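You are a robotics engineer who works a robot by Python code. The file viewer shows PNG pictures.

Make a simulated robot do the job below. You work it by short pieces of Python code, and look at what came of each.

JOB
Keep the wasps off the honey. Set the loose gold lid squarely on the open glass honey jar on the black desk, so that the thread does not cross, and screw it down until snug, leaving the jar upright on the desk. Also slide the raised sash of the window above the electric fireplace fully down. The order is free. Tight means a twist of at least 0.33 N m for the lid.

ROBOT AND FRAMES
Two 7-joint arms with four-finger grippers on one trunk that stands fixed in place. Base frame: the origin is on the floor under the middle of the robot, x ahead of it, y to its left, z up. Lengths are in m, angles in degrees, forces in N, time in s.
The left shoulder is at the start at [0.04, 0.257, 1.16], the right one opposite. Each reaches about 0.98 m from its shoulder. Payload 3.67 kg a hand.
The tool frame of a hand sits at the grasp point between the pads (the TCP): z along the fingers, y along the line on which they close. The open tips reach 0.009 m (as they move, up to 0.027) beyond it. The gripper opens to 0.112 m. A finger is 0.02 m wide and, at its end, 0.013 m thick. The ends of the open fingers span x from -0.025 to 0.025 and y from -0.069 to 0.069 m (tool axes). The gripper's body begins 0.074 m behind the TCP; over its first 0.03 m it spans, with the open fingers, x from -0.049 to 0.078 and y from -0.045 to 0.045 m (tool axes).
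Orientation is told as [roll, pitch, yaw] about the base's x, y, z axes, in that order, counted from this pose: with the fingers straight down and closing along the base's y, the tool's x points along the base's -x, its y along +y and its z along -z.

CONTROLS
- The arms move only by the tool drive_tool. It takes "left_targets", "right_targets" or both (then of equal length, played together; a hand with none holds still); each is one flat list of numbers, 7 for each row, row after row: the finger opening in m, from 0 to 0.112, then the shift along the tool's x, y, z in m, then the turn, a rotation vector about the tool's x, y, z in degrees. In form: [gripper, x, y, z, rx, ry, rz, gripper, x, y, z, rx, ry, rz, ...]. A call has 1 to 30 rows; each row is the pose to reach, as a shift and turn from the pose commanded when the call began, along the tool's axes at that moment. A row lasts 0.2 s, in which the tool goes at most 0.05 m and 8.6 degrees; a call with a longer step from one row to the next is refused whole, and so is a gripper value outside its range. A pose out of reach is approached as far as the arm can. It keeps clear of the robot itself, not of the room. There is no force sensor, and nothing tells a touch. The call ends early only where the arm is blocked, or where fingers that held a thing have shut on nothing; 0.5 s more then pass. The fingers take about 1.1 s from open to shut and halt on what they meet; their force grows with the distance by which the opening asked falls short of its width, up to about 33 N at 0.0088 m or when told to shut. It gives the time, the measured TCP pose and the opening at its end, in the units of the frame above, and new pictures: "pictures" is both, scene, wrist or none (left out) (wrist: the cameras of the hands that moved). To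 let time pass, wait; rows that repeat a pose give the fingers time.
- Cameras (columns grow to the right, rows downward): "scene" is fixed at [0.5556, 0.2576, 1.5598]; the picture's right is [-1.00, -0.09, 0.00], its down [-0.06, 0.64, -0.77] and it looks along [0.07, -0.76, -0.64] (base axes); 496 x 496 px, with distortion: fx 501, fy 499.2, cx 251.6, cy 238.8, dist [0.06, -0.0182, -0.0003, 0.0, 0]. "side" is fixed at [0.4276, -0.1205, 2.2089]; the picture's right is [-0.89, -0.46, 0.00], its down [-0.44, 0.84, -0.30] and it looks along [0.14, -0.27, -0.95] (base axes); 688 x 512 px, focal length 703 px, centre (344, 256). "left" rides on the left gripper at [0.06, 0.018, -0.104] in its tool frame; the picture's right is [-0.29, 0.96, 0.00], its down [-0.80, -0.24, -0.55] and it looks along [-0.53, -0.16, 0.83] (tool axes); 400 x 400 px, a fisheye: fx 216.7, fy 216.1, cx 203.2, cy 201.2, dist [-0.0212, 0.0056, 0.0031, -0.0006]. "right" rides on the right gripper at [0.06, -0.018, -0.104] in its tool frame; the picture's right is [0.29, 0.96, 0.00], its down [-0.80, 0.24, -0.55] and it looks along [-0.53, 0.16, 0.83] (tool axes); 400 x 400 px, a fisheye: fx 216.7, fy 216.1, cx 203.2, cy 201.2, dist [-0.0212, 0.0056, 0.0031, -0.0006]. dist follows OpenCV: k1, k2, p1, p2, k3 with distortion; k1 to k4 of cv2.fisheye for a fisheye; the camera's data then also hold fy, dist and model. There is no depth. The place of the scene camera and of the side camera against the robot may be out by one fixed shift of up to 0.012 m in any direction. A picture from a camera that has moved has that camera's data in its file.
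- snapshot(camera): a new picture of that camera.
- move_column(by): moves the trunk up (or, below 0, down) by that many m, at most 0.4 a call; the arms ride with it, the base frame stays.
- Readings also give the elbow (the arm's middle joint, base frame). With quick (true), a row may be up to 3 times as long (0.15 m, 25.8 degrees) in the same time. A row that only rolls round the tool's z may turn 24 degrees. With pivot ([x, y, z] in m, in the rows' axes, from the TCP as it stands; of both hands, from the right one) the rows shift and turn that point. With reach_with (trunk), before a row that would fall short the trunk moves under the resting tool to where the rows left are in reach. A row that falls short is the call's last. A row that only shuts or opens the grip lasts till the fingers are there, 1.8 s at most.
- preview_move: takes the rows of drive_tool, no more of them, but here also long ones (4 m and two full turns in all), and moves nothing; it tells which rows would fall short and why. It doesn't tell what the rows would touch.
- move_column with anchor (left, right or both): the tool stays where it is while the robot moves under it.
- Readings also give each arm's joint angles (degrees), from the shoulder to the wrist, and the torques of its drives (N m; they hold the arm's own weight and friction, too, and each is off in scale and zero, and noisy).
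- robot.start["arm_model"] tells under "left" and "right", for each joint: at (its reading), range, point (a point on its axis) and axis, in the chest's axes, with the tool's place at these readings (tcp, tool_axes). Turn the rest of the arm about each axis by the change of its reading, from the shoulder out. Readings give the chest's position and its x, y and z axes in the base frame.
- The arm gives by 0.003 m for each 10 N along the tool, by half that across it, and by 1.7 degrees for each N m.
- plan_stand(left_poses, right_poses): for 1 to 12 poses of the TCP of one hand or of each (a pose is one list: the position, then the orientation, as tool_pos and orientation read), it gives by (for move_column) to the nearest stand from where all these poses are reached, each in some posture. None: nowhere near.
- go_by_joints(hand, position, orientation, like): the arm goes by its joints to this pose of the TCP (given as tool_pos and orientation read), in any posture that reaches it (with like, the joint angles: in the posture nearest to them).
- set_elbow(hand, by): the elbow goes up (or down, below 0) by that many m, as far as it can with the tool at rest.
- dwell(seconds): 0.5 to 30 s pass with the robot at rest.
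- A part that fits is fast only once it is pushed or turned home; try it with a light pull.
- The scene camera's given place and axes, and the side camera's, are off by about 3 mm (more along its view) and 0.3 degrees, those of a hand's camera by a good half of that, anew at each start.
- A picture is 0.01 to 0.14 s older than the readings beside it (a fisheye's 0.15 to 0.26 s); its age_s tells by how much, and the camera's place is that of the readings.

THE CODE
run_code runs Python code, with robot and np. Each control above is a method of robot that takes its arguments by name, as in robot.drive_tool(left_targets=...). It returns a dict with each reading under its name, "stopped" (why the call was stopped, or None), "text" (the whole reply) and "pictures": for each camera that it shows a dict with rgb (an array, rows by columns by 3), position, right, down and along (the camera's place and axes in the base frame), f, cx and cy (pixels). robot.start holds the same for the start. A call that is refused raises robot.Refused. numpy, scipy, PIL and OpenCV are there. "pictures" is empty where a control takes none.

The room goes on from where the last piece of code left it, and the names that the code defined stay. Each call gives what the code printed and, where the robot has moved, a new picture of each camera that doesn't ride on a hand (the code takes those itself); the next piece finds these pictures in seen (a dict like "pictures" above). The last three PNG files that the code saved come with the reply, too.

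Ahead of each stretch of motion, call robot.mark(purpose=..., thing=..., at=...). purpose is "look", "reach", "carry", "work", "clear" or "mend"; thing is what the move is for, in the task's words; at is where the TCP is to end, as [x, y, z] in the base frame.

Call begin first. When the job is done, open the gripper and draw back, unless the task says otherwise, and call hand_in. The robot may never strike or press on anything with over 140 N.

Request:
begin()

```text
The code runs in /workdir/runs/start0.
clock: 0.0
left_tool_pos: [0.427, -0.0495, 1.0875]
left_orientation: [0.0, 0.1, -0.1]
left_finger_gap: 0.1122
left_joint angles: [102.5, 19.5, -81.0, 104.6, 104.8, -99.4, 87.3]
left_joint torques: [21.94, 0.38, 11.49, -2.92, 0.17, -0.47, 0.06]
left_elbow: [0.3738, 0.3413, 1.2397]
right_tool_pos: [0.4111, -0.4715, 1.0742]
right_orientation: [0.0, 0.0, -0.1]
right_finger_gap: 0.112
right_joint angles: [46.9, 95.4, -28.6, 117.5, 101.9, -104.4, 25.7]
right_joint torques: [11.18, 11.33, 13.71, -2.43, -0.08, 0.04, 0.0]
right_elbow: [0.0467, -0.6097, 1.1932]
trunk travel left (down, up): [-0.28, 0.234]
chest position: [0.0042, -0.0022, 1.1588]
chest axes: [[1.0, -0.0004, -0.0037], [0.0004, 1.0, 0.0021], [0.0037, -0.0021, 1.0]]
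at 0 s; pictures: scene, side
```

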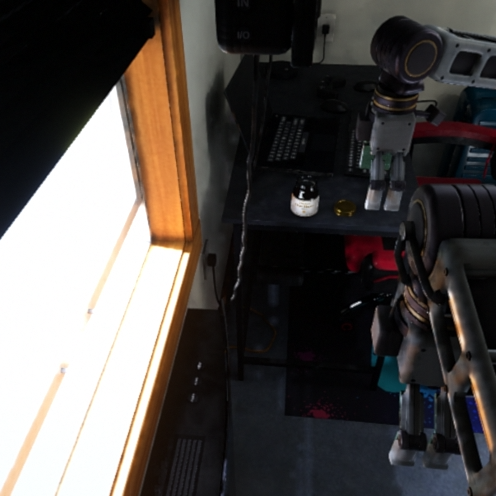

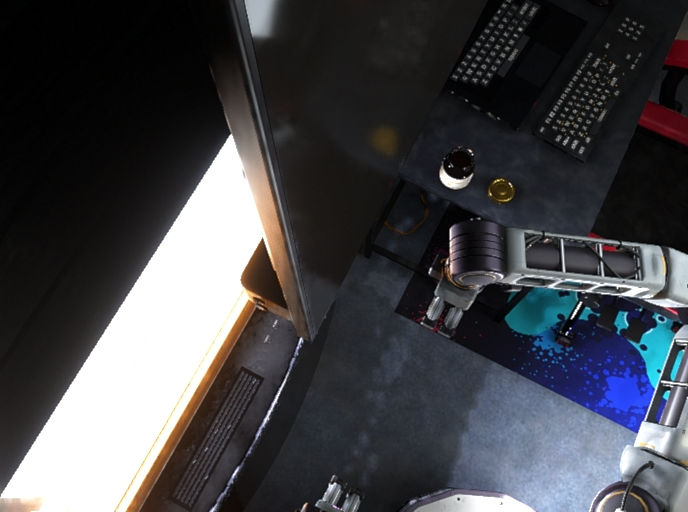

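```python
import cv2, json
from PIL import Image
print(robot.start.keys())
print(json.dumps(robot.start['arm_model'], default=lambda o: np.asarray(o).tolist()))
P={}
for c in ['scene','side','left','right']:
    r=robot.snapshot(camera=c)
    P[c]=r['pictures'][c]
    print(c,{k:v for k,v in P[c].items() if k!='rgb'})
def save(name,img,s=2,gamma=1.0,box=None):
    im=np.asarray(img)
    if box: im=im[box[1]:box[3],box[0]:box[2]]
    if gamma!=1: im=(255*(im/255.)**gamma).astype(np.uint8)
    im=cv2.resize(im,None,fx=s,fy=s,interpolation=cv2.INTER_CUBIC)
    Image.fromarray(im).save(name)
save('l.png',P['left']['rgb'],2.5,0.7);save('r.png',P['right']['rgb'],2.5,0.7);save('s.png',P['scene']['rgb'],2.2,0.6)
```

```text
dict_keys(['stopped', 'text', 'clock', 'left_tool_pos', 'left_orientation', 'left_finger_gap', 'left_joint angles', 'left_joint torques', 'left_elbow', 'right_tool_pos', 'right_orientation', 'right_finger_gap', 'right_joint angles', 'right_joint torques', 'right_elbow', 'trunk travel left (down, up)', 'chest position', 'chest axes', 'pictures', 'arm_model'])
{"left": {"at": [102.5, 19.47, -81.04, 104.63, 104.79, -99.37, 87.26], "range": [[-66.0, 170.0], [-23.0, 147.0], [-147.0, 147.0], [2.0, 144.0], [-164.0, 164.0], [-115.0, 115.0], [-172.0, 172.0]], "point": [[0.0357, 0.1835, 0.0007], [0.0357, 0.2589, 0.0005], [0.1327, 0.2941, 0.0223], [0.3682, 0.3461, 0.0805], [0.4051, 0.223, 0.1102], [0.4174, -0.0445, 0.1555], [0.4177, -0.0448, 0.1005]], "axis": [[0.0, -1.0, 0.0021], [-0.2201, 0.002, 0.9755], [-0.9197, -0.3337, -0.2068], [0.2681, -0.1489, -0.9518], [-0.0453, 0.985, -0.1668], [-0.9989, -0.0469, -0.0059], [-0.006, 0.0037, 1.0]], "slides": [false, false, false, false, false, false, false], "tcp": [0.4188, -0.0454, -0.066], "tool_axes": [[-1.0, 0.001, -0.0061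], [0.001, 1.0, -0.0037], [0.006, -0.0037, -1.0]]}, "right": {"at": [46.91, 95.42, -28.61, 117.55, 101.94, -104.38, 25.71], "range": [[-66.0, 170.0], [-23.0, 147.0], [-147.0, 147.0], [2.0, 144.0], [-164.0, 164.0], [-115.0, 115.0], [-172.0, 172.0]], "point": [[0.0357, -0.1787, 0.0014], [0.0357, -0.2541, 0.0016], [0.0284, -0.3591, 0.0086], [0.042, -0.6054, 0.0352], [0.1655, -0.5808, 0.0741], [0.4023, -0.4665, 0.1426], [0.4026, -0.4667, 0.0876]], "axis": [[0.0, -1.0, 0.0021], [-0.6805, -0.0015, -0.7328], [-0.0692, -0.9954, 0.0664], [-0.3146, 0.0849, 0.9454], [0.8714, 0.4208, 0.2522], [0.4334, -0.9012, 0.0063], [0.0063, -0.0039, -1.0]], "slides": [false, false, false, false, false, false, false], "tcp": [0.4037, -0.4674, -0.0788], "tool_axes": [[-1.0, 0.0005, -0.0063], [0.0005, 1.0, -0.0039], [0.0063, -0.0039, -1.0]]}}
scene {'position': array([0.5556, 0.2576, 1.5598]), 'right': array([-0.9959, -0.0903,  0.    ]), 'down': array([-0.0581,  0.6409, -0.7654]), 'along': array([ 0.0691, -0.7622, -0.6436]), 'f': 501.0, 'cx': 251.6, 'cy': 238.8, 'fy': 499.2, 'dist': array([ 0.06  , -0.0182, -0.0003,  0.    ,  0.    ]), 'model': 'radial', 'age_s': 0.031}
side {'position': array([ 0.4276, -0.1205,  2.2089]), 'right': array([-0.8869, -0.462 ,  0.    ]), 'down': array([-0.44  ,  0.8447, -0.3047]), 'along': array([ 0.1408, -0.2703, -0.9524]), 'f': 703.4, 'cx': 344.0, 'cy': 256.0, 'age_s': 0.039}
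left {'position': array([ 0.3668, -0.0317,  1.1943]), 'right': array([0.2899, 0.957 , 0.0011]), 'down': array([ 0.7972, -0.2422,  0.5529]), 'along': array([ 0.5294, -0.1594, -0.8332]), 'f': 216.7, 'cx': 203.2, 'cy': 201.2, 'fy': 216.1, 'dist': array([-0.0212,  0.0056,  0.0031, -0.0006]), 'model': 'fisheye', 'age_s': 0.233}
right {'position': array([ 0.3498, -0.4883,  1.1798]), 'right': array([-2.877e-01,  9.578e-01,  4.000e-04]), 'down': array([0.7982, 0.2396, 0.5528]), 'along': array([ 0.5293,  0.1593, -0.8334]), 'f': 216.7, 'cx': 203.2, 'cy': 201.2, 'fy': 216.1, 'dist': array([-0.0212,  0.0056,  0.0031, -0.0006]), 'model': 'fisheye', 'age_s': 0.237}
at 0 s; pictures: l.png, r.png, s.png
```

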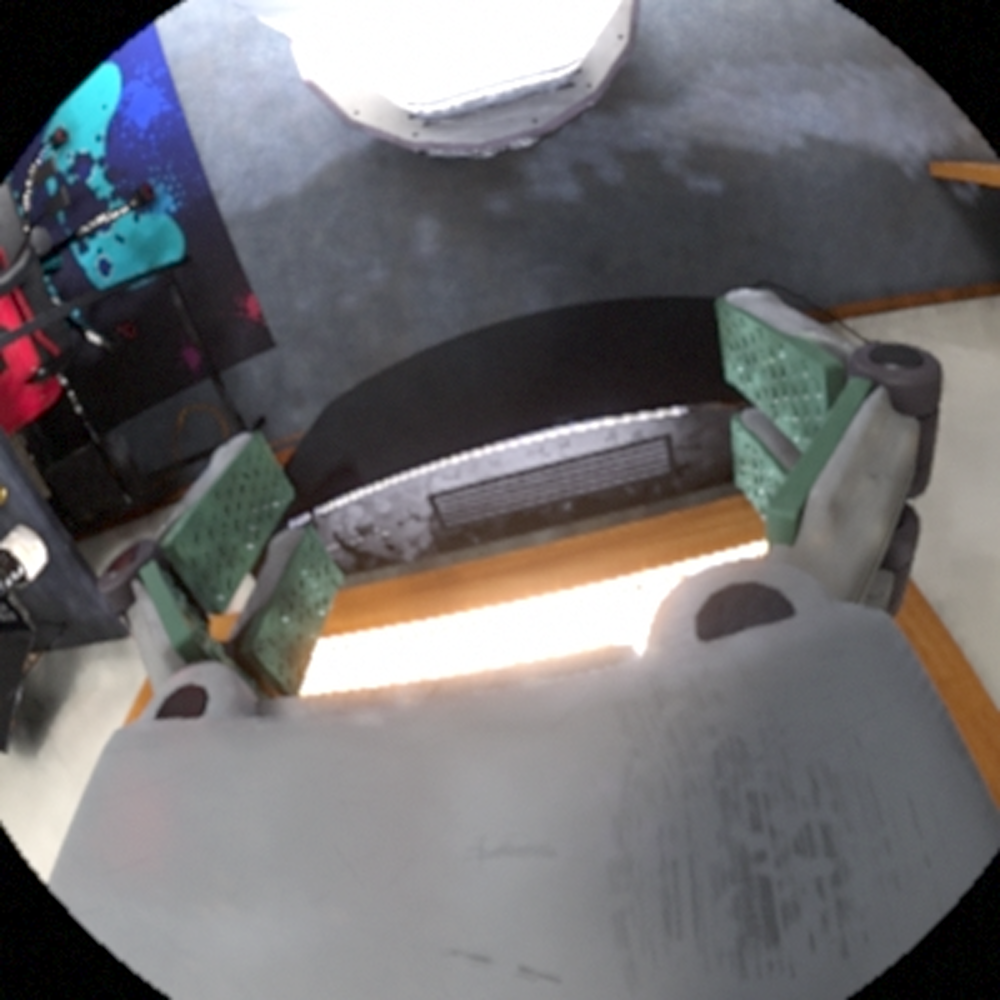

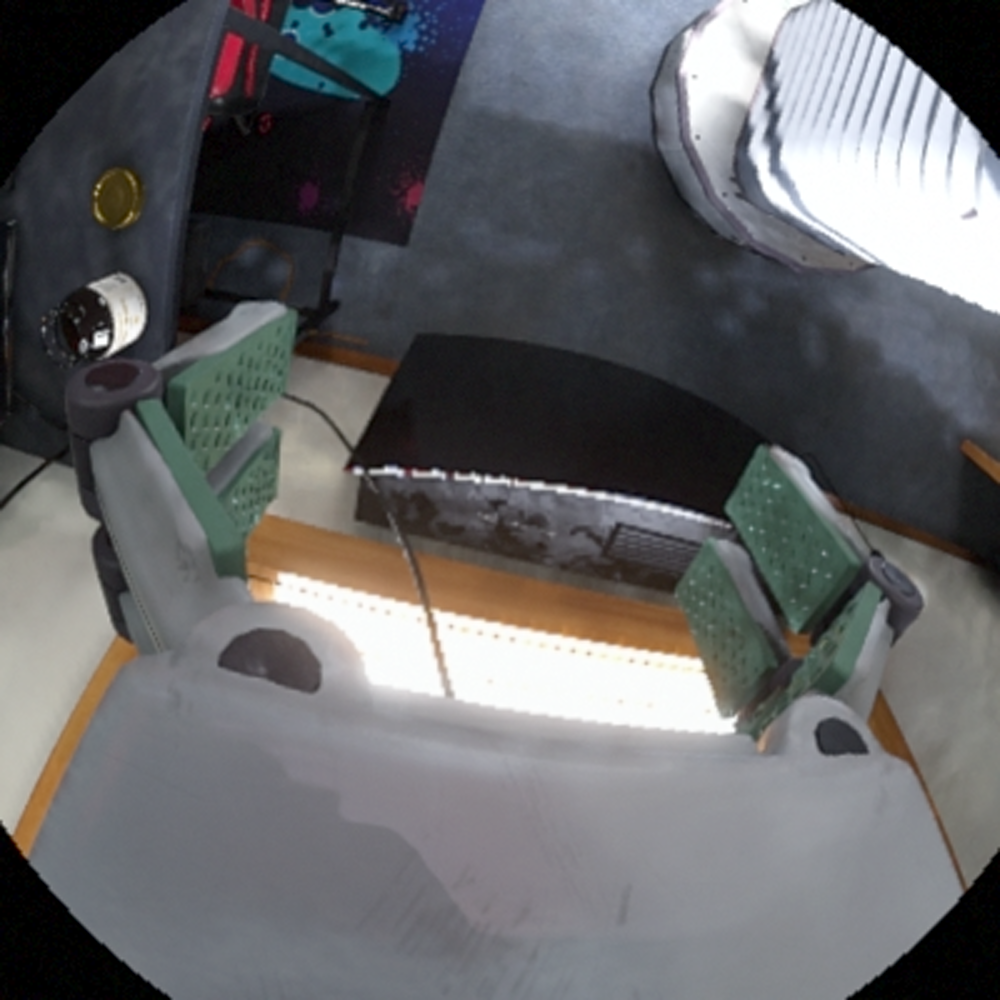

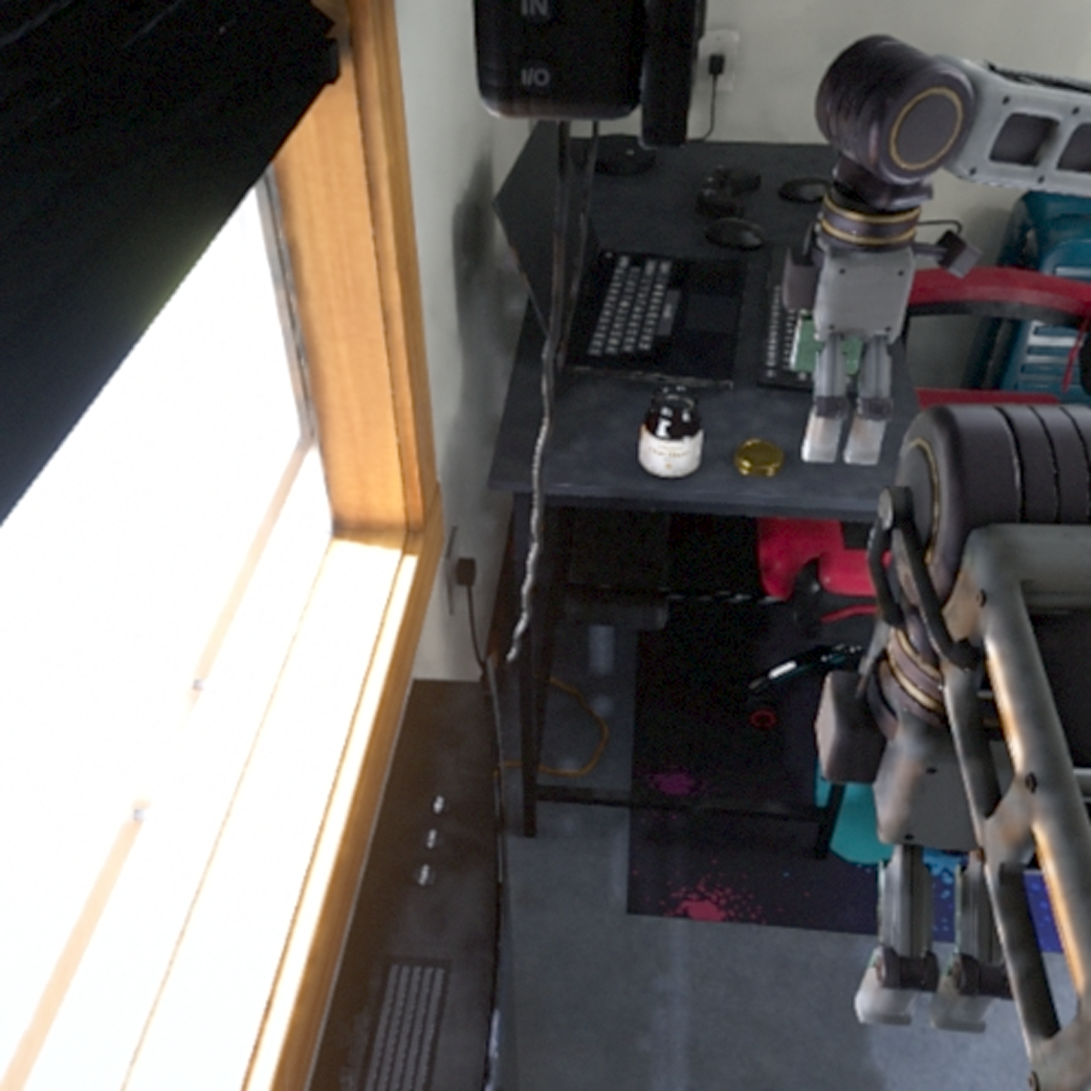

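```python
def axes(p): return np.array([p['right'],p['down'],p['along']],float)
def Kd(p):
    K=np.array([[p['f'],0,p['cx']],[0,p.get('fy',p['f']),p['cy']],[0,0,1.]]); return K,np.array(p.get('dist',np.zeros(5)),float)
def ray(p,u,v):
    K,d=Kd(p)
    if p.get('model')=='fisheye':
        x=(u-K[0,2])/K[0,0];y=(v-K[1,2])/K[1,1];td=np.hypot(x,y);t=td
        for _ in range(20): t=td/(1+d[0]*t**2+d[1]*t**4+d[2]*t**6+d[3]*t**8)
        c=np.array([np.sin(t)*x/max(td,1e-9),np.sin(t)*y/max(td,1e-9),np.cos(t)])
    else:
        n=cv2.undistortPoints(np.array([[[u,v]]],float),K,d)[0,0]; c=np.array([n[0],n[1],1.])
    w=c@axes(p); return np.array(p['position'],float),w/np.linalg.norm(w)
def proj(p,X):
    X=np.atleast_2d(X); K,d=Kd(p); c=(X-p['position'])@axes(p).T
    if p.get('model')=='fisheye':
        r=np.hypot(c[:,0],c[:,1]);t=np.arctan2(r,c[:,2]);td=t*(1+d[0]*t**2+d[1]*t**4+d[2]*t**6+d[3]*t**8)
        return np.c_[K[0,0]*td*c[:,0]/r+K[0,2],K[1,1]*td*c[:,1]/r+K[1,2]]
    return cv2.projectPoints(c,np.zeros(3),np.zeros(3),K,d)[0][:,0]
def tri(*obs):
    A=np.zeros((3,3));b=np.zeros(3);R=[]
    for p,u,v in obs:
        o,w=ray(p,u,v);M=np.eye(3)-np.outer(w,w);A+=M;b+=M@o;R.append((o,M))
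    X=np.linalg.solve(A,b); return X.round(4),[round(float(np.linalg.norm(M@(X-o))),4) for o,M in R]
def onz(p,u,v,z,ax=2):
    o,w=ray(p,u,v); return (o+w*(z-o[ax])/w[ax]).round(4)
def crop(name,img,box,s=6,gamma=1.0,step=10,marks=None):
    im=np.asarray(img)[box[1]:box[3],box[0]:box[2]]
    if gamma!=1: im=(255*(im/255.)**gamma).astype(np.uint8)
    im=cv2.resize(im,None,fx=s,fy=s,interpolation=cv2.INTER_CUBIC).copy()
    for x in range((box[0]+step-1)//step*step,box[2],step):
        X=int((x-box[0]+.5)*s); cv2.line(im,(X,0),(X,8),(0,200,0),1); cv2.putText(im,str(x),(X-12,20),0,0.38,(0,200,0),1)
    for y in range((box[1]+step-1)//step*step,box[3],step):
        Y=int((y-box[1]+.5)*s); cv2.line(im,(0,Y),(8,Y),(0,200,0),1); cv2.putText(im,str(y),(10,Y+4),0,0.38,(0,200,0),1)
    if marks is not None:
        for u,v in marks:
            if np.isfinite(u) and abs(u)<5000 and abs(v)<5000: cv2.circle(im,(int(round((u-box[0]+.5)*s-.5)),int(round((v-box[1]+.5)*s-.5))),1,(255,0,0),-1)
    Image.fromarray(im).save(name)
crop('a.png',P['scene']['rgb'],(275,160,375,230),10,0.6)
crop('b.png',P['side']['rgb'],(425,135,525,215),10,0.6)
crop('c.png',P['scene']['rgb'],(0,60,230,496),2.5,4,step=20)
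```

```text
at 0 s; pictures: a.png, b.png, c.png
```

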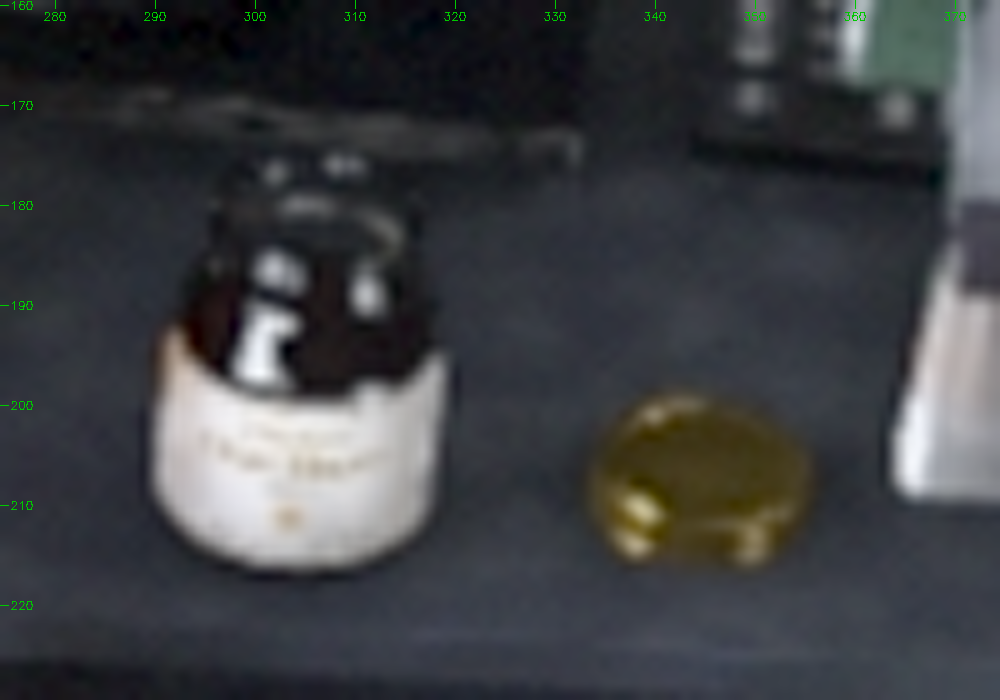

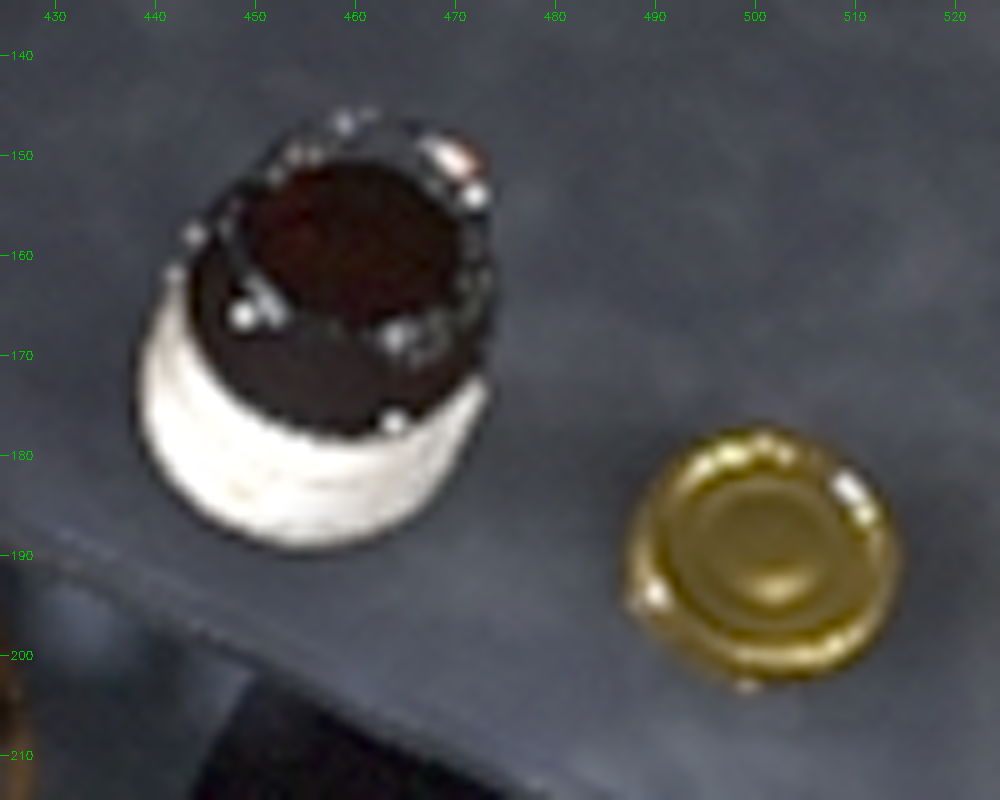

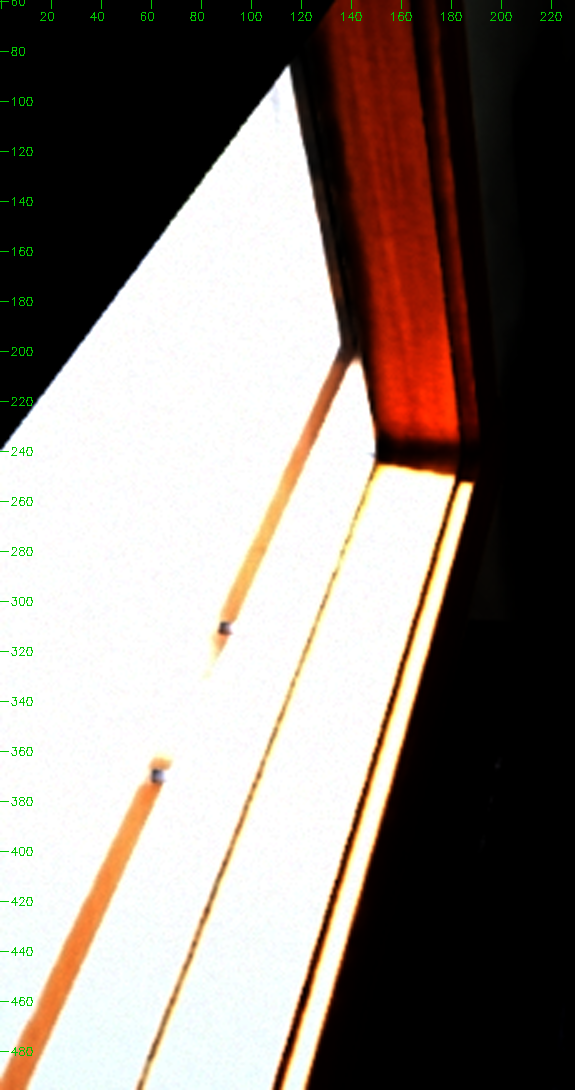

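```python
S,D,L,R=P['scene'],P['side'],P['left'],P['right']
print('lid',tri((S,344.5,205.7),(D,501.3,189.3)),tri((S,344.5,205.7),(D,501.3,189.3),(R,46,79)))
print('jar top',tri((S,306.5,181),(D,460.5,157.5)))
crop('a.png',R['rgb'],(0,50,100,160),9,0.6)
crop('b.png',D['rgb'],(0,0,400,512),2,0.5,step=20)
crop('c.png',D['rgb'],(0,100,330,512),2.5,4,step=20)
```

```text
lid (array([ 0.406 , -0.8241,  0.7782]), [0.003, 0.003]) (array([ 0.4056, -0.8229,  0.7763]), [0.0043, 0.0028, 0.004])
jar top (array([ 0.5119, -0.8114,  0.8581]), [0.0019, 0.0019])
at 0 s; pictures: a.png, b.png, c.png
```

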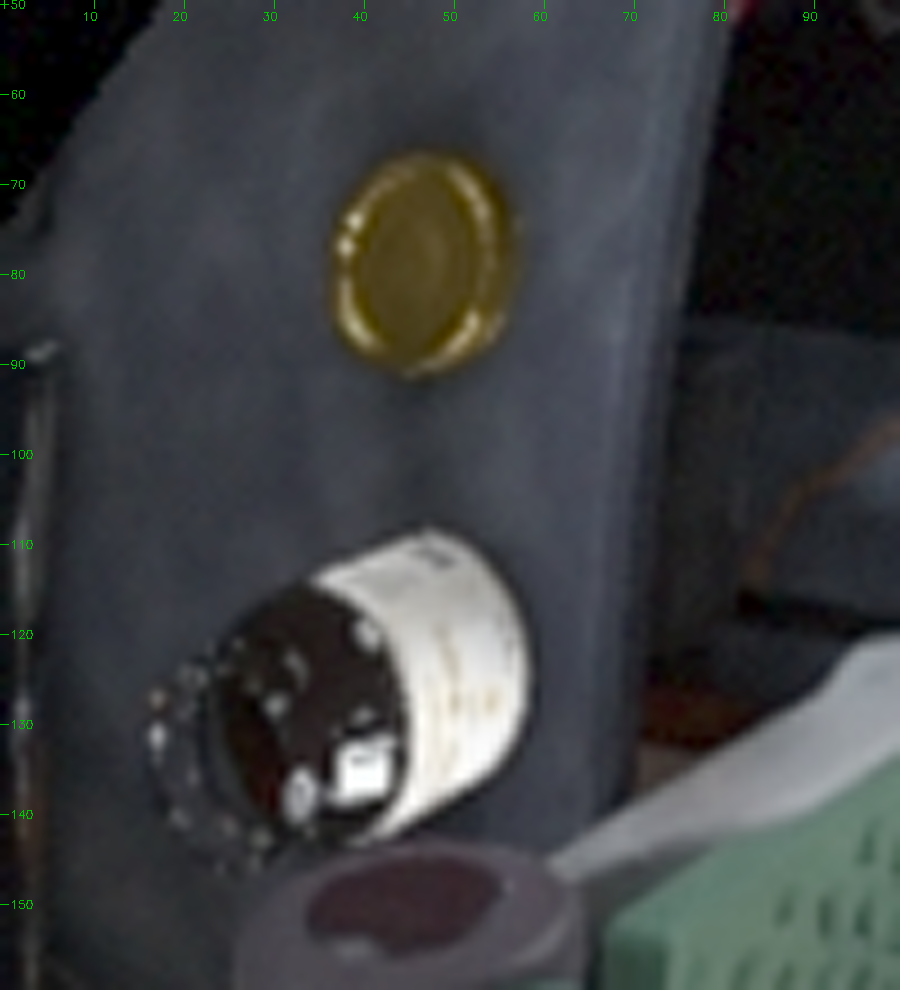

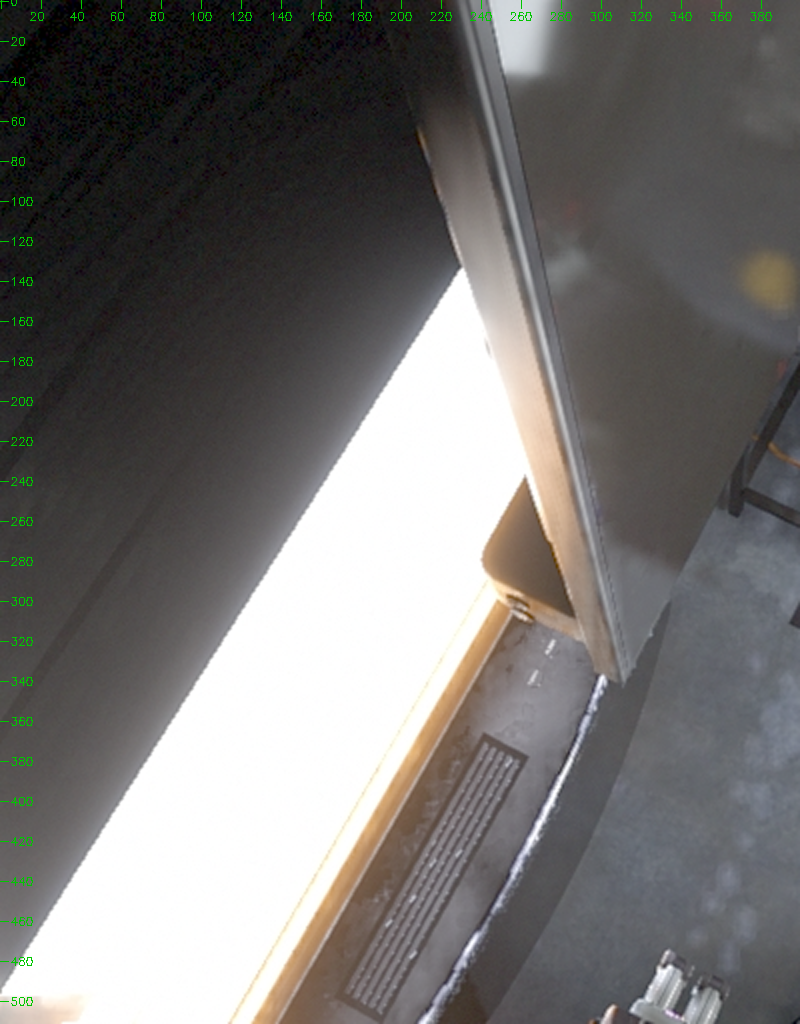

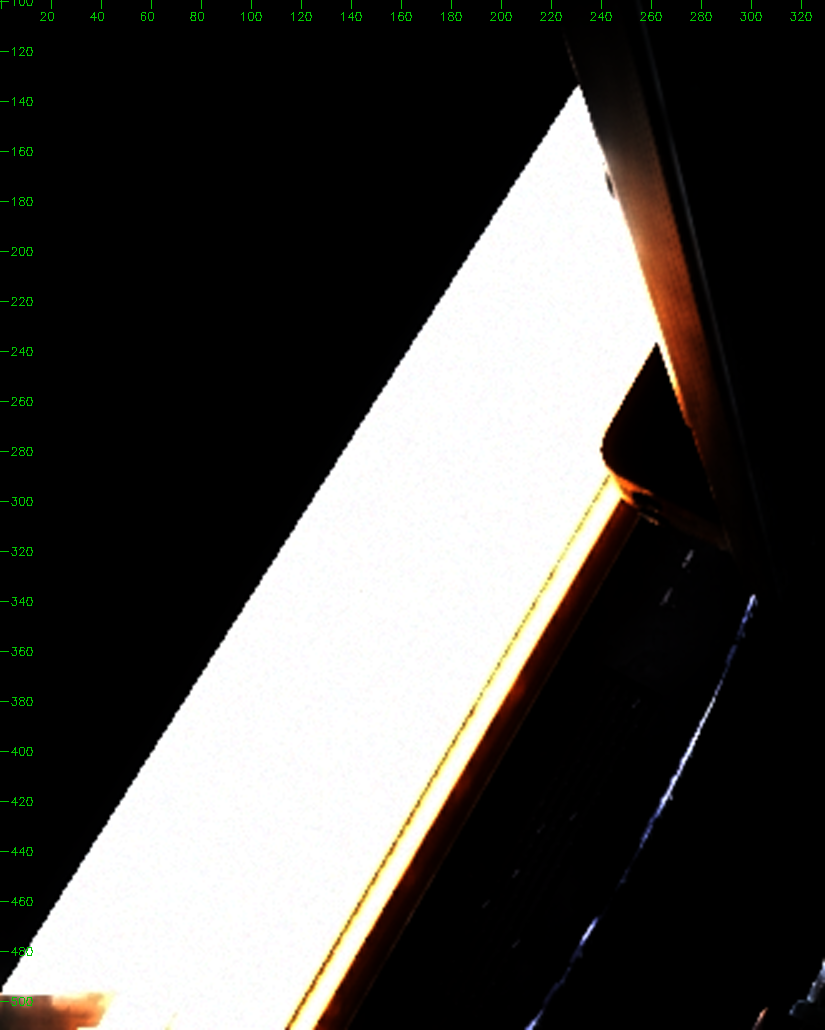

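```python
def plane(p,a,b):
    o,w1=ray(p,*a);_,w2=ray(p,*b);n=np.cross(w1,w2);n/=np.linalg.norm(n);return n,n@o
def line2(pl1,pl2,ys=(-0.6,-0.2,0.2)):
    return [np.linalg.solve(np.array([pl1[0],pl2[0],[0,1,0]]),[pl1[1],pl2[1],y]).round(4) for y in ys]
print('inner',line2(plane(S,(181.5,252),(110.5,494)),plane(D,(243,290),(114.5,511))))
print('outer',line2(plane(S,(189,253),(122,494)),plane(D,(248,299),(126,511))))
print('blind',line2(plane(S,(115,86),(0,239)),plane(D,(231,134),(0,497))))
print('TV corner',tri((S,311,65),(D,311,341)))
print('fire btn',tri((S,193,398),(D,266,338)),tri((S,199,365),(D,266,338)))
print('grille',tri((S,203,437),(D,263,378)))
for z in (0.8,0.85,0.9): print(z,onz(S,150,245,z),onz(S,55,495,z),onz(S,181,250,z))
```

```text
inner [array([ 0.7635, -0.6   ,  0.8948]), array([ 0.7725, -0.2   ,  0.8567]), array([0.7815, 0.2   , 0.8186])]
outer [array([ 0.7377, -0.6   ,  0.9305]), array([ 0.7402, -0.2   ,  0.9154]), array([0.7427, 0.2   , 0.9003])]
blind [array([ 0.8012, -0.6   ,  1.2736]), array([ 0.8001, -0.2   ,  1.2786]), array([0.7989, 0.2   , 1.2836])]
TV corner (array([ 0.5395, -0.2453,  1.3676]), [0.002, 0.002])
fire btn (array([ 0.7273, -0.3121,  0.6392]), [0.0012, 0.0012]) (array([ 0.7018, -0.2953,  0.7776]), [0.002, 0.002])
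grille (array([ 0.691 , -0.2309,  0.6385]), [0.003, 0.003])
0.8 [ 0.8695 -0.5986  0.8   ] [ 0.8679 -0.0417  0.8   ] [ 0.7947 -0.5877  0.8   ]
0.85 [ 0.8489 -0.5423  0.85  ] [ 0.8473 -0.022   0.85  ] [ 0.779  -0.5321  0.85  ]
0.9 [ 0.8282 -0.4859  0.9   ] [ 0.8268 -0.0023  0.9   ] [ 0.7633 -0.4765  0.9   ]
at 0 s; pictures: none, as the robot has not moved
```

```python
crop('a.png',R['rgb'],(80,150,330,320),4,1.5)
crop('b.png',L['rgb'],(80,150,330,320),4,1.5)
crop('c.png',S['rgb'],(30,290,130,400),9,5)
```

```text
at 0 s; pictures: a.png, b.png, c.png
```

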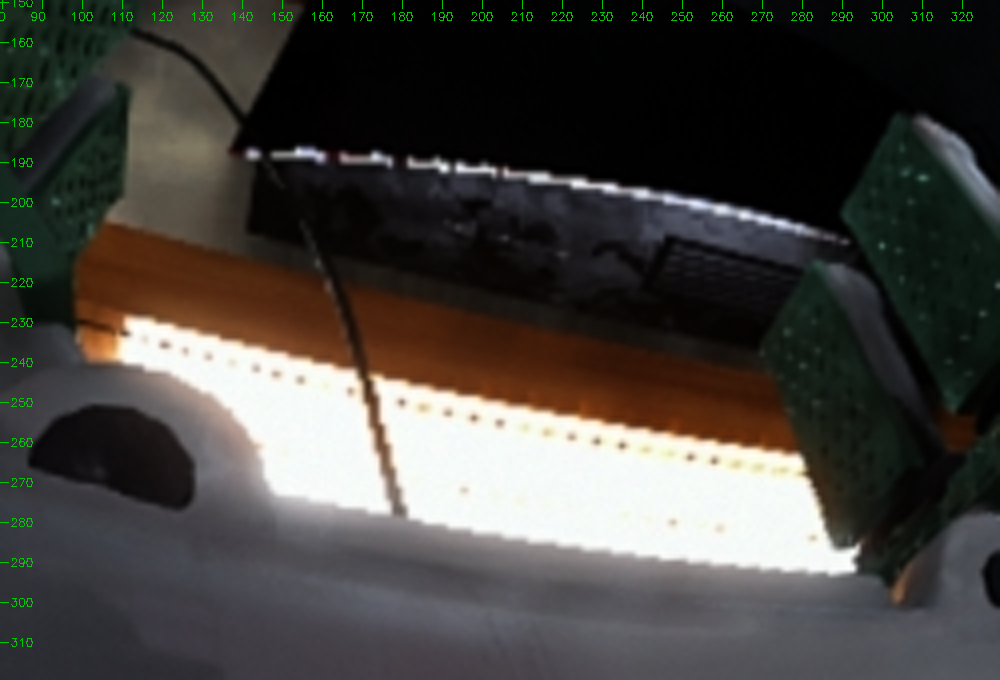

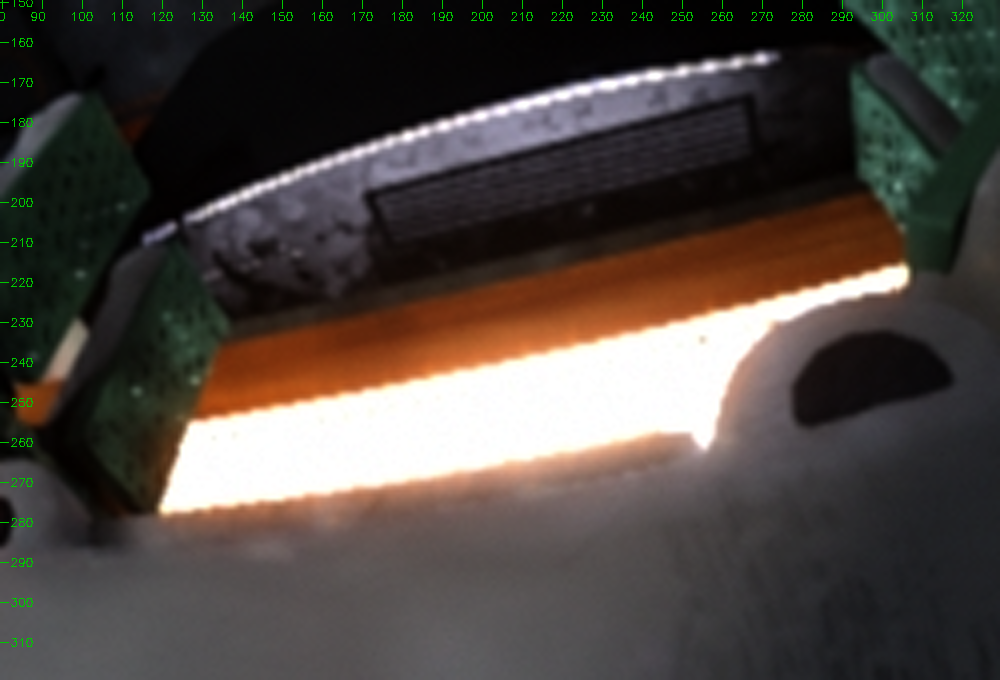

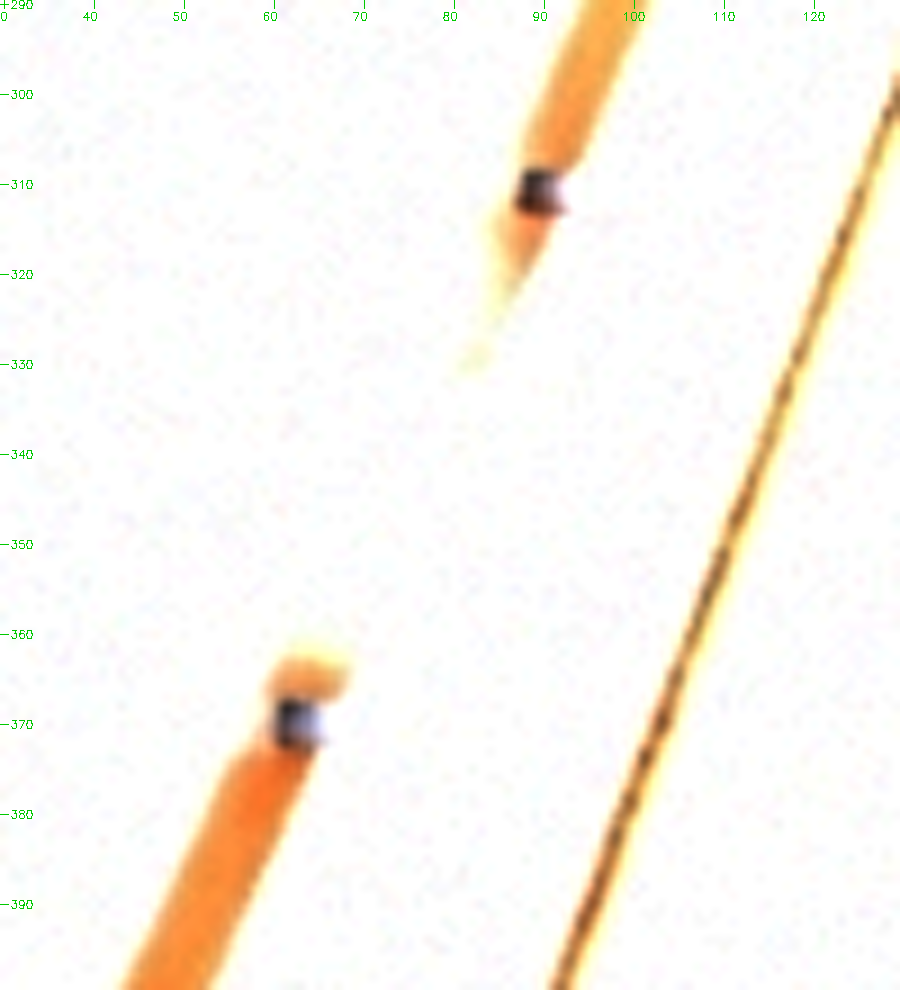

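```python
print('outer S-R',line2(plane(S,(189,253),(122,494)),plane(R,(112,229),(280,263))))
print('outer S-L',line2(plane(S,(189,253),(122,494)),plane(L,(127,255),(305,216))))
print('outer D-L',line2(plane(D,(248,299),(126,511)),plane(L,(127,255),(305,216))))
print('inner S-R',line2(plane(S,(181.5,252),(110.5,494)),plane(R,(121,235.5),(252,263.5))))
print('inner D-R',line2(plane(D,(243,290),(114.5,511)),plane(R,(121,235.5),(252,263.5))))
print('back S-R',line2(plane(S,(150,245),(55,495)),plane(R,(195.5,272),(282.5,284))))
for x in (0.84,0.85,0.86,0.87):
    print(x,'posts',onz(S,89,310.5,x,0),onz(S,62,370,x,0),'rail bot',onz(S,143,203,x,0),onz(S,52.5,399,x,0),'top',onz(S,136,198,x,0),onz(S,43,399,x,0))
# cable
for pt in [(R,178,278),(R,170,240),(R,160,215),(R,148,192)]:
    o,w=ray(*pt); print([ (round(t,2),proj(S,o+w*t)[0].round()) for t in (0.2,0.3,0.4,0.5,0.6)])
```

```text
outer S-R [array([ 0.7897, -0.6   ,  0.7468]), array([ 0.7887, -0.2   ,  0.7441]), array([0.7877, 0.2   , 0.7413])]
outer S-L [array([ 0.7948, -0.6   ,  0.7289]), array([ 0.791 , -0.2   ,  0.7361]), array([0.7872, 0.2   , 0.7433])]
outer D-L [array([ 0.7834, -0.6   ,  0.7411]), array([ 0.7809, -0.2   ,  0.747 ]), array([0.7783, 0.2   , 0.7529])]
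inner S-R [array([ 0.8095, -0.6   ,  0.7438]), array([ 0.8056, -0.2   ,  0.748 ]), array([0.8017, 0.2   , 0.7522])]
inner D-R [array([ 0.7996, -0.6   ,  0.7531]), array([ 0.7985, -0.2   ,  0.7547]), array([0.7974, 0.2   , 0.7563])]
back S-R [array([ 0.8897, -0.6   ,  0.7508]), array([ 0.8878, -0.2   ,  0.7525]), array([0.8859, 0.2   , 0.7542])]
0.84 posts [ 0.84   -0.2204  0.999 ] [ 0.84   -0.117   0.9981] rail bot [ 0.84   -0.5198  0.9792] [ 0.84   -0.0802  0.9886] top [ 0.84   -0.4878  1.0139] [ 0.84   -0.0658  1.0115]
0.85 posts [ 0.85   -0.2372  0.9793] [ 0.85   -0.1301  0.9784] rail bot [ 0.85   -0.5471  0.9588] [ 0.85   -0.0921  0.9685] top [ 0.85   -0.514   0.9947] [ 0.85   -0.0772  0.9922]
0.86 posts [ 0.86   -0.254   0.9596] [ 0.86   -0.1433  0.9586] rail bot [ 0.86   -0.5745  0.9384] [ 0.86   -0.104   0.9484] top [ 0.86   -0.5402  0.9755] [ 0.86   -0.0885  0.9729]
0.87 posts [ 0.87   -0.2709  0.9398] [ 0.87   -0.1565  0.9389] rail bot [ 0.87   -0.6018  0.918 ] [ 0.87   -0.1158  0.9283] top [ 0.87   -0.5664  0.9563] [ 0.87   -0.0999  0.9536]
[(0.2, array([315., 193.])), (0.3, array([268., 221.])), (0.4, array([224., 247.])), (0.5, array([183., 272.])), (0.6, array([144., 295.]))]
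[(0.2, array([326., 201.])), (0.3, array([284., 231.])), (0.4, array([247., 259.])), (0.5, array([213., 284.])), (0.6, array([182., 307.]))]
[(0.2, array([333., 203.])), (0.3, array([296., 233.])), (0.4, array([263., 260.])), (0.5, array([234., 285.])), (0.6, array([207., 307.]))]
[(0.2, array([341., 203.])), (0.3, array([307., 232.])), (0.4, array([278., 258.])), (0.5, array([253., 281.])), (0.6, array([230., 301.]))]
at 0 s; pictures: none, as the robot has not moved
```

```python
from scipy.spatial.transform import Rotation as Rot, Slerp
from scipy.optimize import least_squares
R0=np.diag([-1.,1,-1])
def ori2R(o): return Rot.from_euler('xyz',o,degrees=True).as_matrix()@R0
def R2ori(M): return Rot.from_matrix(M@R0).as_euler('xyz',degrees=True)
AM=robot.start['arm_model']
def fk(q,hand='right',chest=None,pts=False):
    m=AM[hand];T=np.eye(4);out=[]
    cp=np.array(robot.start['chest position'] if chest is None else chest);CA=np.array(robot.start['chest axes']).T
    for i in range(7):
        a=np.array(m['axis'][i]);a=a/np.linalg.norm(a);p=np.array(m['point'][i])
        out.append((cp+CA@(T[:3,:3]@p+T[:3,3]),CA@T[:3,:3]@a))
        Ri=Rot.from_rotvec(a*np.radians(q[i]-m['at'][i])).as_matrix();Ti=np.eye(4);Ti[:3,:3]=Ri;Ti[:3,3]=p-Ri@p;T=T@Ti
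    pos=cp+CA@(T[:3,:3]@np.array(m['tcp'])+T[:3,3]);M=CA@T[:3,:3]@np.array(m['tool_axes']).T
    return (pos,M,out) if pts else (pos,M)
def ik(pos,M,q0,hand='right',chest=None):
    lo,hi=np.array(AM[hand]['range']).T
    def f(q):
        p,A=fk(q,hand,chest);return np.r_[(p-pos)*1000,Rot.from_matrix(A@M.T).as_rotvec()*300,(q-q0)*0.01]
    s=least_squares(f,np.clip(q0,lo+.1,hi-.1),bounds=(lo,hi));return s.x,np.abs(s.fun[:6]).max()
q0=np.array(robot.start['right_joint angles'])
print(fk(q0))
for nm,p in [('lid',[0.406,-0.823,0.787]),('jar',[0.512,-0.811,0.872]),('abovejar',[0.512,-0.811,0.91])]:
    q,e=ik(np.array(p),ori2R([0,0,0]),q0);print(nm,q.round(1),e,fk(q,pts=True)[2][3][0])
print(robot.plan_stand(right_poses=[[0.406,-0.823,0.787,0,0,150],[0.512,-0.811,0.86,0,0,150],[0.512,-0.811,0.91,0,0,-90]])['text'])
for o in ([-90,0,0],[-80,0,20],[0,-80,-66]):
    print(robot.plan_stand(left_poses=[[0.512,-0.80,0.81]+o])['text'])
print([onz(D,u,v,0.762) for u,v in [(400,178),(500,226),(592,228),(665,20)]])
for pt,t in [((R,178,278),0.36),((R,170,240),0.42),((R,160,215),0.49)]:
    o,w=ray(*pt);print(o+w*t)
```

```text
(array([ 0.40759563, -0.46991531,  1.07754014]), array([[-1.00002231,  0.00144676,  0.00264694],
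       [ 0.00147364,  1.00000682, -0.00206674],
       [-0.00264884, -0.00206453, -1.00003086]]))
lid [ 27.4  83.6 -43.   56.9  93.7 -74.  -29.9] 0.002561464157557758 [ 0.08871436 -0.60319586  1.11653471]
jar [ 61.1  66.4 -47.6  37.9  70.9 -90.5 -32.8] 0.007039282981180506 [ 0.19259597 -0.56888419  1.1002708 ]
abovejar [ 64.6  67.4 -47.4  39.4  69.3 -94.4 -32.4] 0.006821214603491832 [ 0.19099192 -0.57168903  1.11217865]
by: None
by: None
by: None
by: None
[array([ 0.615 , -0.7517,  0.762 ]), array([ 0.3704, -0.7501,  0.762 ]), array([ 0.19  , -0.8388,  0.762 ]), array([ 0.2296, -1.4217,  0.762 ])]
[ 0.63892603 -0.44418858  0.96989449]
[ 0.64398099 -0.46646376  0.88083391]
[ 0.65621066 -0.49746383  0.79753238]
at 0 s; pictures: scene, side
```

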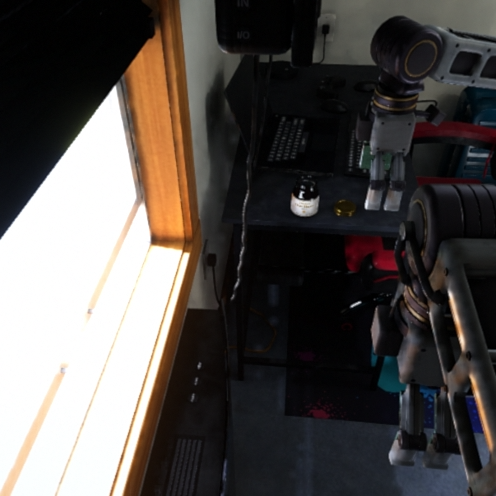

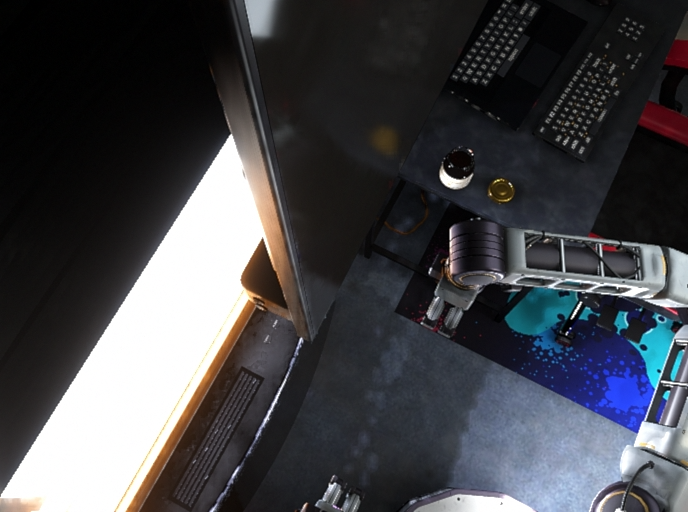

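```python
for ps in ([0.406,-0.823,0.787,0,0,0],[0.406,-0.823,0.787,0,0,120],[0.512,-0.811,0.87,0,0,0],[0.512,-0.811,0.87,0,0,120],[0.512,-0.811,0.91,0,0,120],[0.48,-0.80,0.87,0,0,0]):
    print(ps,robot.plan_stand(right_poses=[ps])['text'])
cmd={'right':[np.array(robot.start['right_tool_pos']),ori2R(robot.start['right_orientation'])],
     'left':[np.array(robot.start['left_tool_pos']),ori2R(robot.start['left_orientation'])]}
def rows_of(poses,hand='right'):
    p0,M0=cmd[hand];out=[]
    for g,p,M in poses:
        out+= [float(g)]+(M0.T@(np.array(p)-p0)).tolist()+Rot.from_matrix(M0.T@M).as_rotvec(degrees=True).tolist()
    return out
ps=[(0.08,[0.406,-0.823,0.9],ori2R([0,0,120])),(0.08,[0.406,-0.823,0.787],ori2R([0,0,120])),(0.08,[0.406,-0.823,0.9],ori2R([0,0,120])),(0.08,[0.512,-0.811,0.9],ori2R([0,0,120])),(0.08,[0.512,-0.811,0.86],ori2R([0,0,120])),(0.08,[0.512,-0.811,0.86],ori2R([0,0,0])),(0.08,[0.512,-0.811,0.86],ori2R([0,0,-170]))]
print(robot.preview_move(right_targets=rows_of(ps))['text'])
```

```text
[0.406, -0.823, 0.787, 0, 0, 0] by: -0.1
[0.406, -0.823, 0.787, 0, 0, 120] by: -0.1
[0.512, -0.811, 0.87, 0, 0, 0] by: None
[0.512, -0.811, 0.87, 0, 0, 120] by: None
[0.512, -0.811, 0.91, 0, 0, 120] by: None
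[0.48, -0.8, 0.87, 0, 0, 0] by: 0.0
every row is in reach
at 0 s; pictures: scene, side
```

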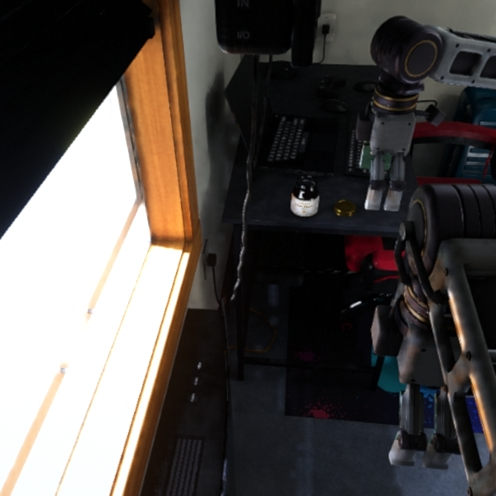

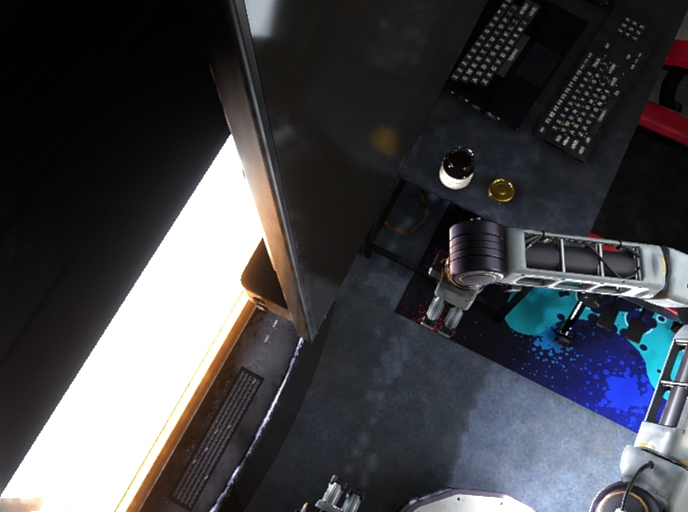

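```python
LOG=[]
def path(wps,hand='right',g0=None,vmax=0.04,wmax=8.0,ease=True,n=None):
    # wps: list of (grip,pos,M); a smooth spline through them
    from scipy.interpolate import PchipInterpolator
    p0,M0=cmd[hand];g0=GR[hand] if g0 is None else g0
    G=[g0]+[w[0] for w in wps];Ps=np.array([p0]+[np.array(w[1],float) for w in wps]);Ms=Rot.from_matrix([M0]+[w[2] for w in wps])
    seg=[max(np.linalg.norm(Ps[i+1]-Ps[i])/vmax,np.degrees((Ms[i].inv()*Ms[i+1]).magnitude())/wmax,1e-3) for i in range(len(wps))]
    s=np.r_[0,np.cumsum(seg)];fp=PchipInterpolator(s,Ps);fr=Slerp(s,Ms)
    N=n or max(1,int(np.ceil(s[-1])))
    while True:
        w=np.ones(N)
        if ease and N>=4: w[0]=0.5;w[-1]=0.35;w[-2]=0.75
        t=np.clip(np.cumsum(w)/w.sum()*s[-1],0,s[-1]);pp=np.vstack([p0,fp(t)]);rr=fr(np.r_[0,t])
        if np.linalg.norm(np.diff(pp,axis=0),axis=1).max()<=min(0.049,vmax*1.15) and np.degrees((rr[:-1].inv()*rr[1:]).magnitude()).max()<=min(8.5,wmax*1.1): break
        N+=1
    return [(float(np.interp(ti,s,G)),pp[i+1],rr[i+1].as_matrix()) for i,ti in enumerate(t)]
GR={'right':0.112,'left':0.112}
def show(r,hand='right'):
    print('t',r['clock'],'stopped',r['stopped'],'\n pos',r[hand+'_tool_pos'],'cmd',cmd[hand][0].round(4),'\n ori',r[hand+'_orientation'],'cmd',R2ori(cmd[hand][1]).round(1),'gap',r[hand+'_finger_gap'],'\n q',r[hand+'_joint angles'],'\n tau',r[hand+'_joint torques'],'elbow',r[hand+'_elbow'],'chest',r['chest position'])
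def drive(poses,hand='right',quiet=False):
    r=robot.drive_tool(**{hand+'_targets':rows_of(poses,hand)})
    cmd[hand]=[np.array(poses[-1][1],float),poses[-1][2]];GR[hand]=poses[-1][0];LOG.append((cmd[hand][0].copy(),cmd[hand][1].copy(),r))
    if not quiet: show(r,hand)
    if r['stopped']: print(r['text'])
    return r
def snap(c='right'): return robot.snapshot(camera=c)['pictures'][c]
tgt=[0.406,-0.815,0.925]
ps=path([(0.08,tgt,ori2R([0,0,22]))],vmax=0.045)
print(len(ps),robot.preview_move(right_targets=rows_of(ps))['text'])
robot.mark(purpose='reach',thing='gold lid',at=[0.406,-0.823,0.788])
r=drive(ps)
R1=snap();print({k:v for k,v in R1.items() if k!='rgb'})
crop('a.png',R1['rgb'],(0,0,400,400),2.5,0.7,step=20)
```

```text
10 every row is in reach
t 3.1 stopped None 
 pos [0.4079, -0.815, 0.9264] cmd [ 0.406 -0.815  0.925] 
 ori [-0.1, 0.2, 22.0] cmd [ 0.  0. 22.] gap 0.0814 
 q [39.8, 93.5, -44.6, 66.7, 94.2, -86.6, -47.8] 
 tau [11.49, 19.7, 13.66, -1.34, -0.08, -0.07, -0.04] elbow [0.0575, -0.6105, 1.1745] chest [0.0046, -0.0045, 1.1591]
{'position': array([ 0.3582, -0.8528,  1.0317]), 'right': array([-0.625 ,  0.7807,  0.003 ]), 'down': array([0.6523, 0.5202, 0.5513]), 'along': array([ 0.4288,  0.3465, -0.8343]), 'f': 216.7, 'cx': 203.2, 'cy': 201.2, 'fy': 216.1, 'dist': array([-0.0212,  0.0056,  0.0031, -0.0006]), 'model': 'fisheye', 'age_s': 0.223}
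at 3 s; pictures: scene, side, a.png
```

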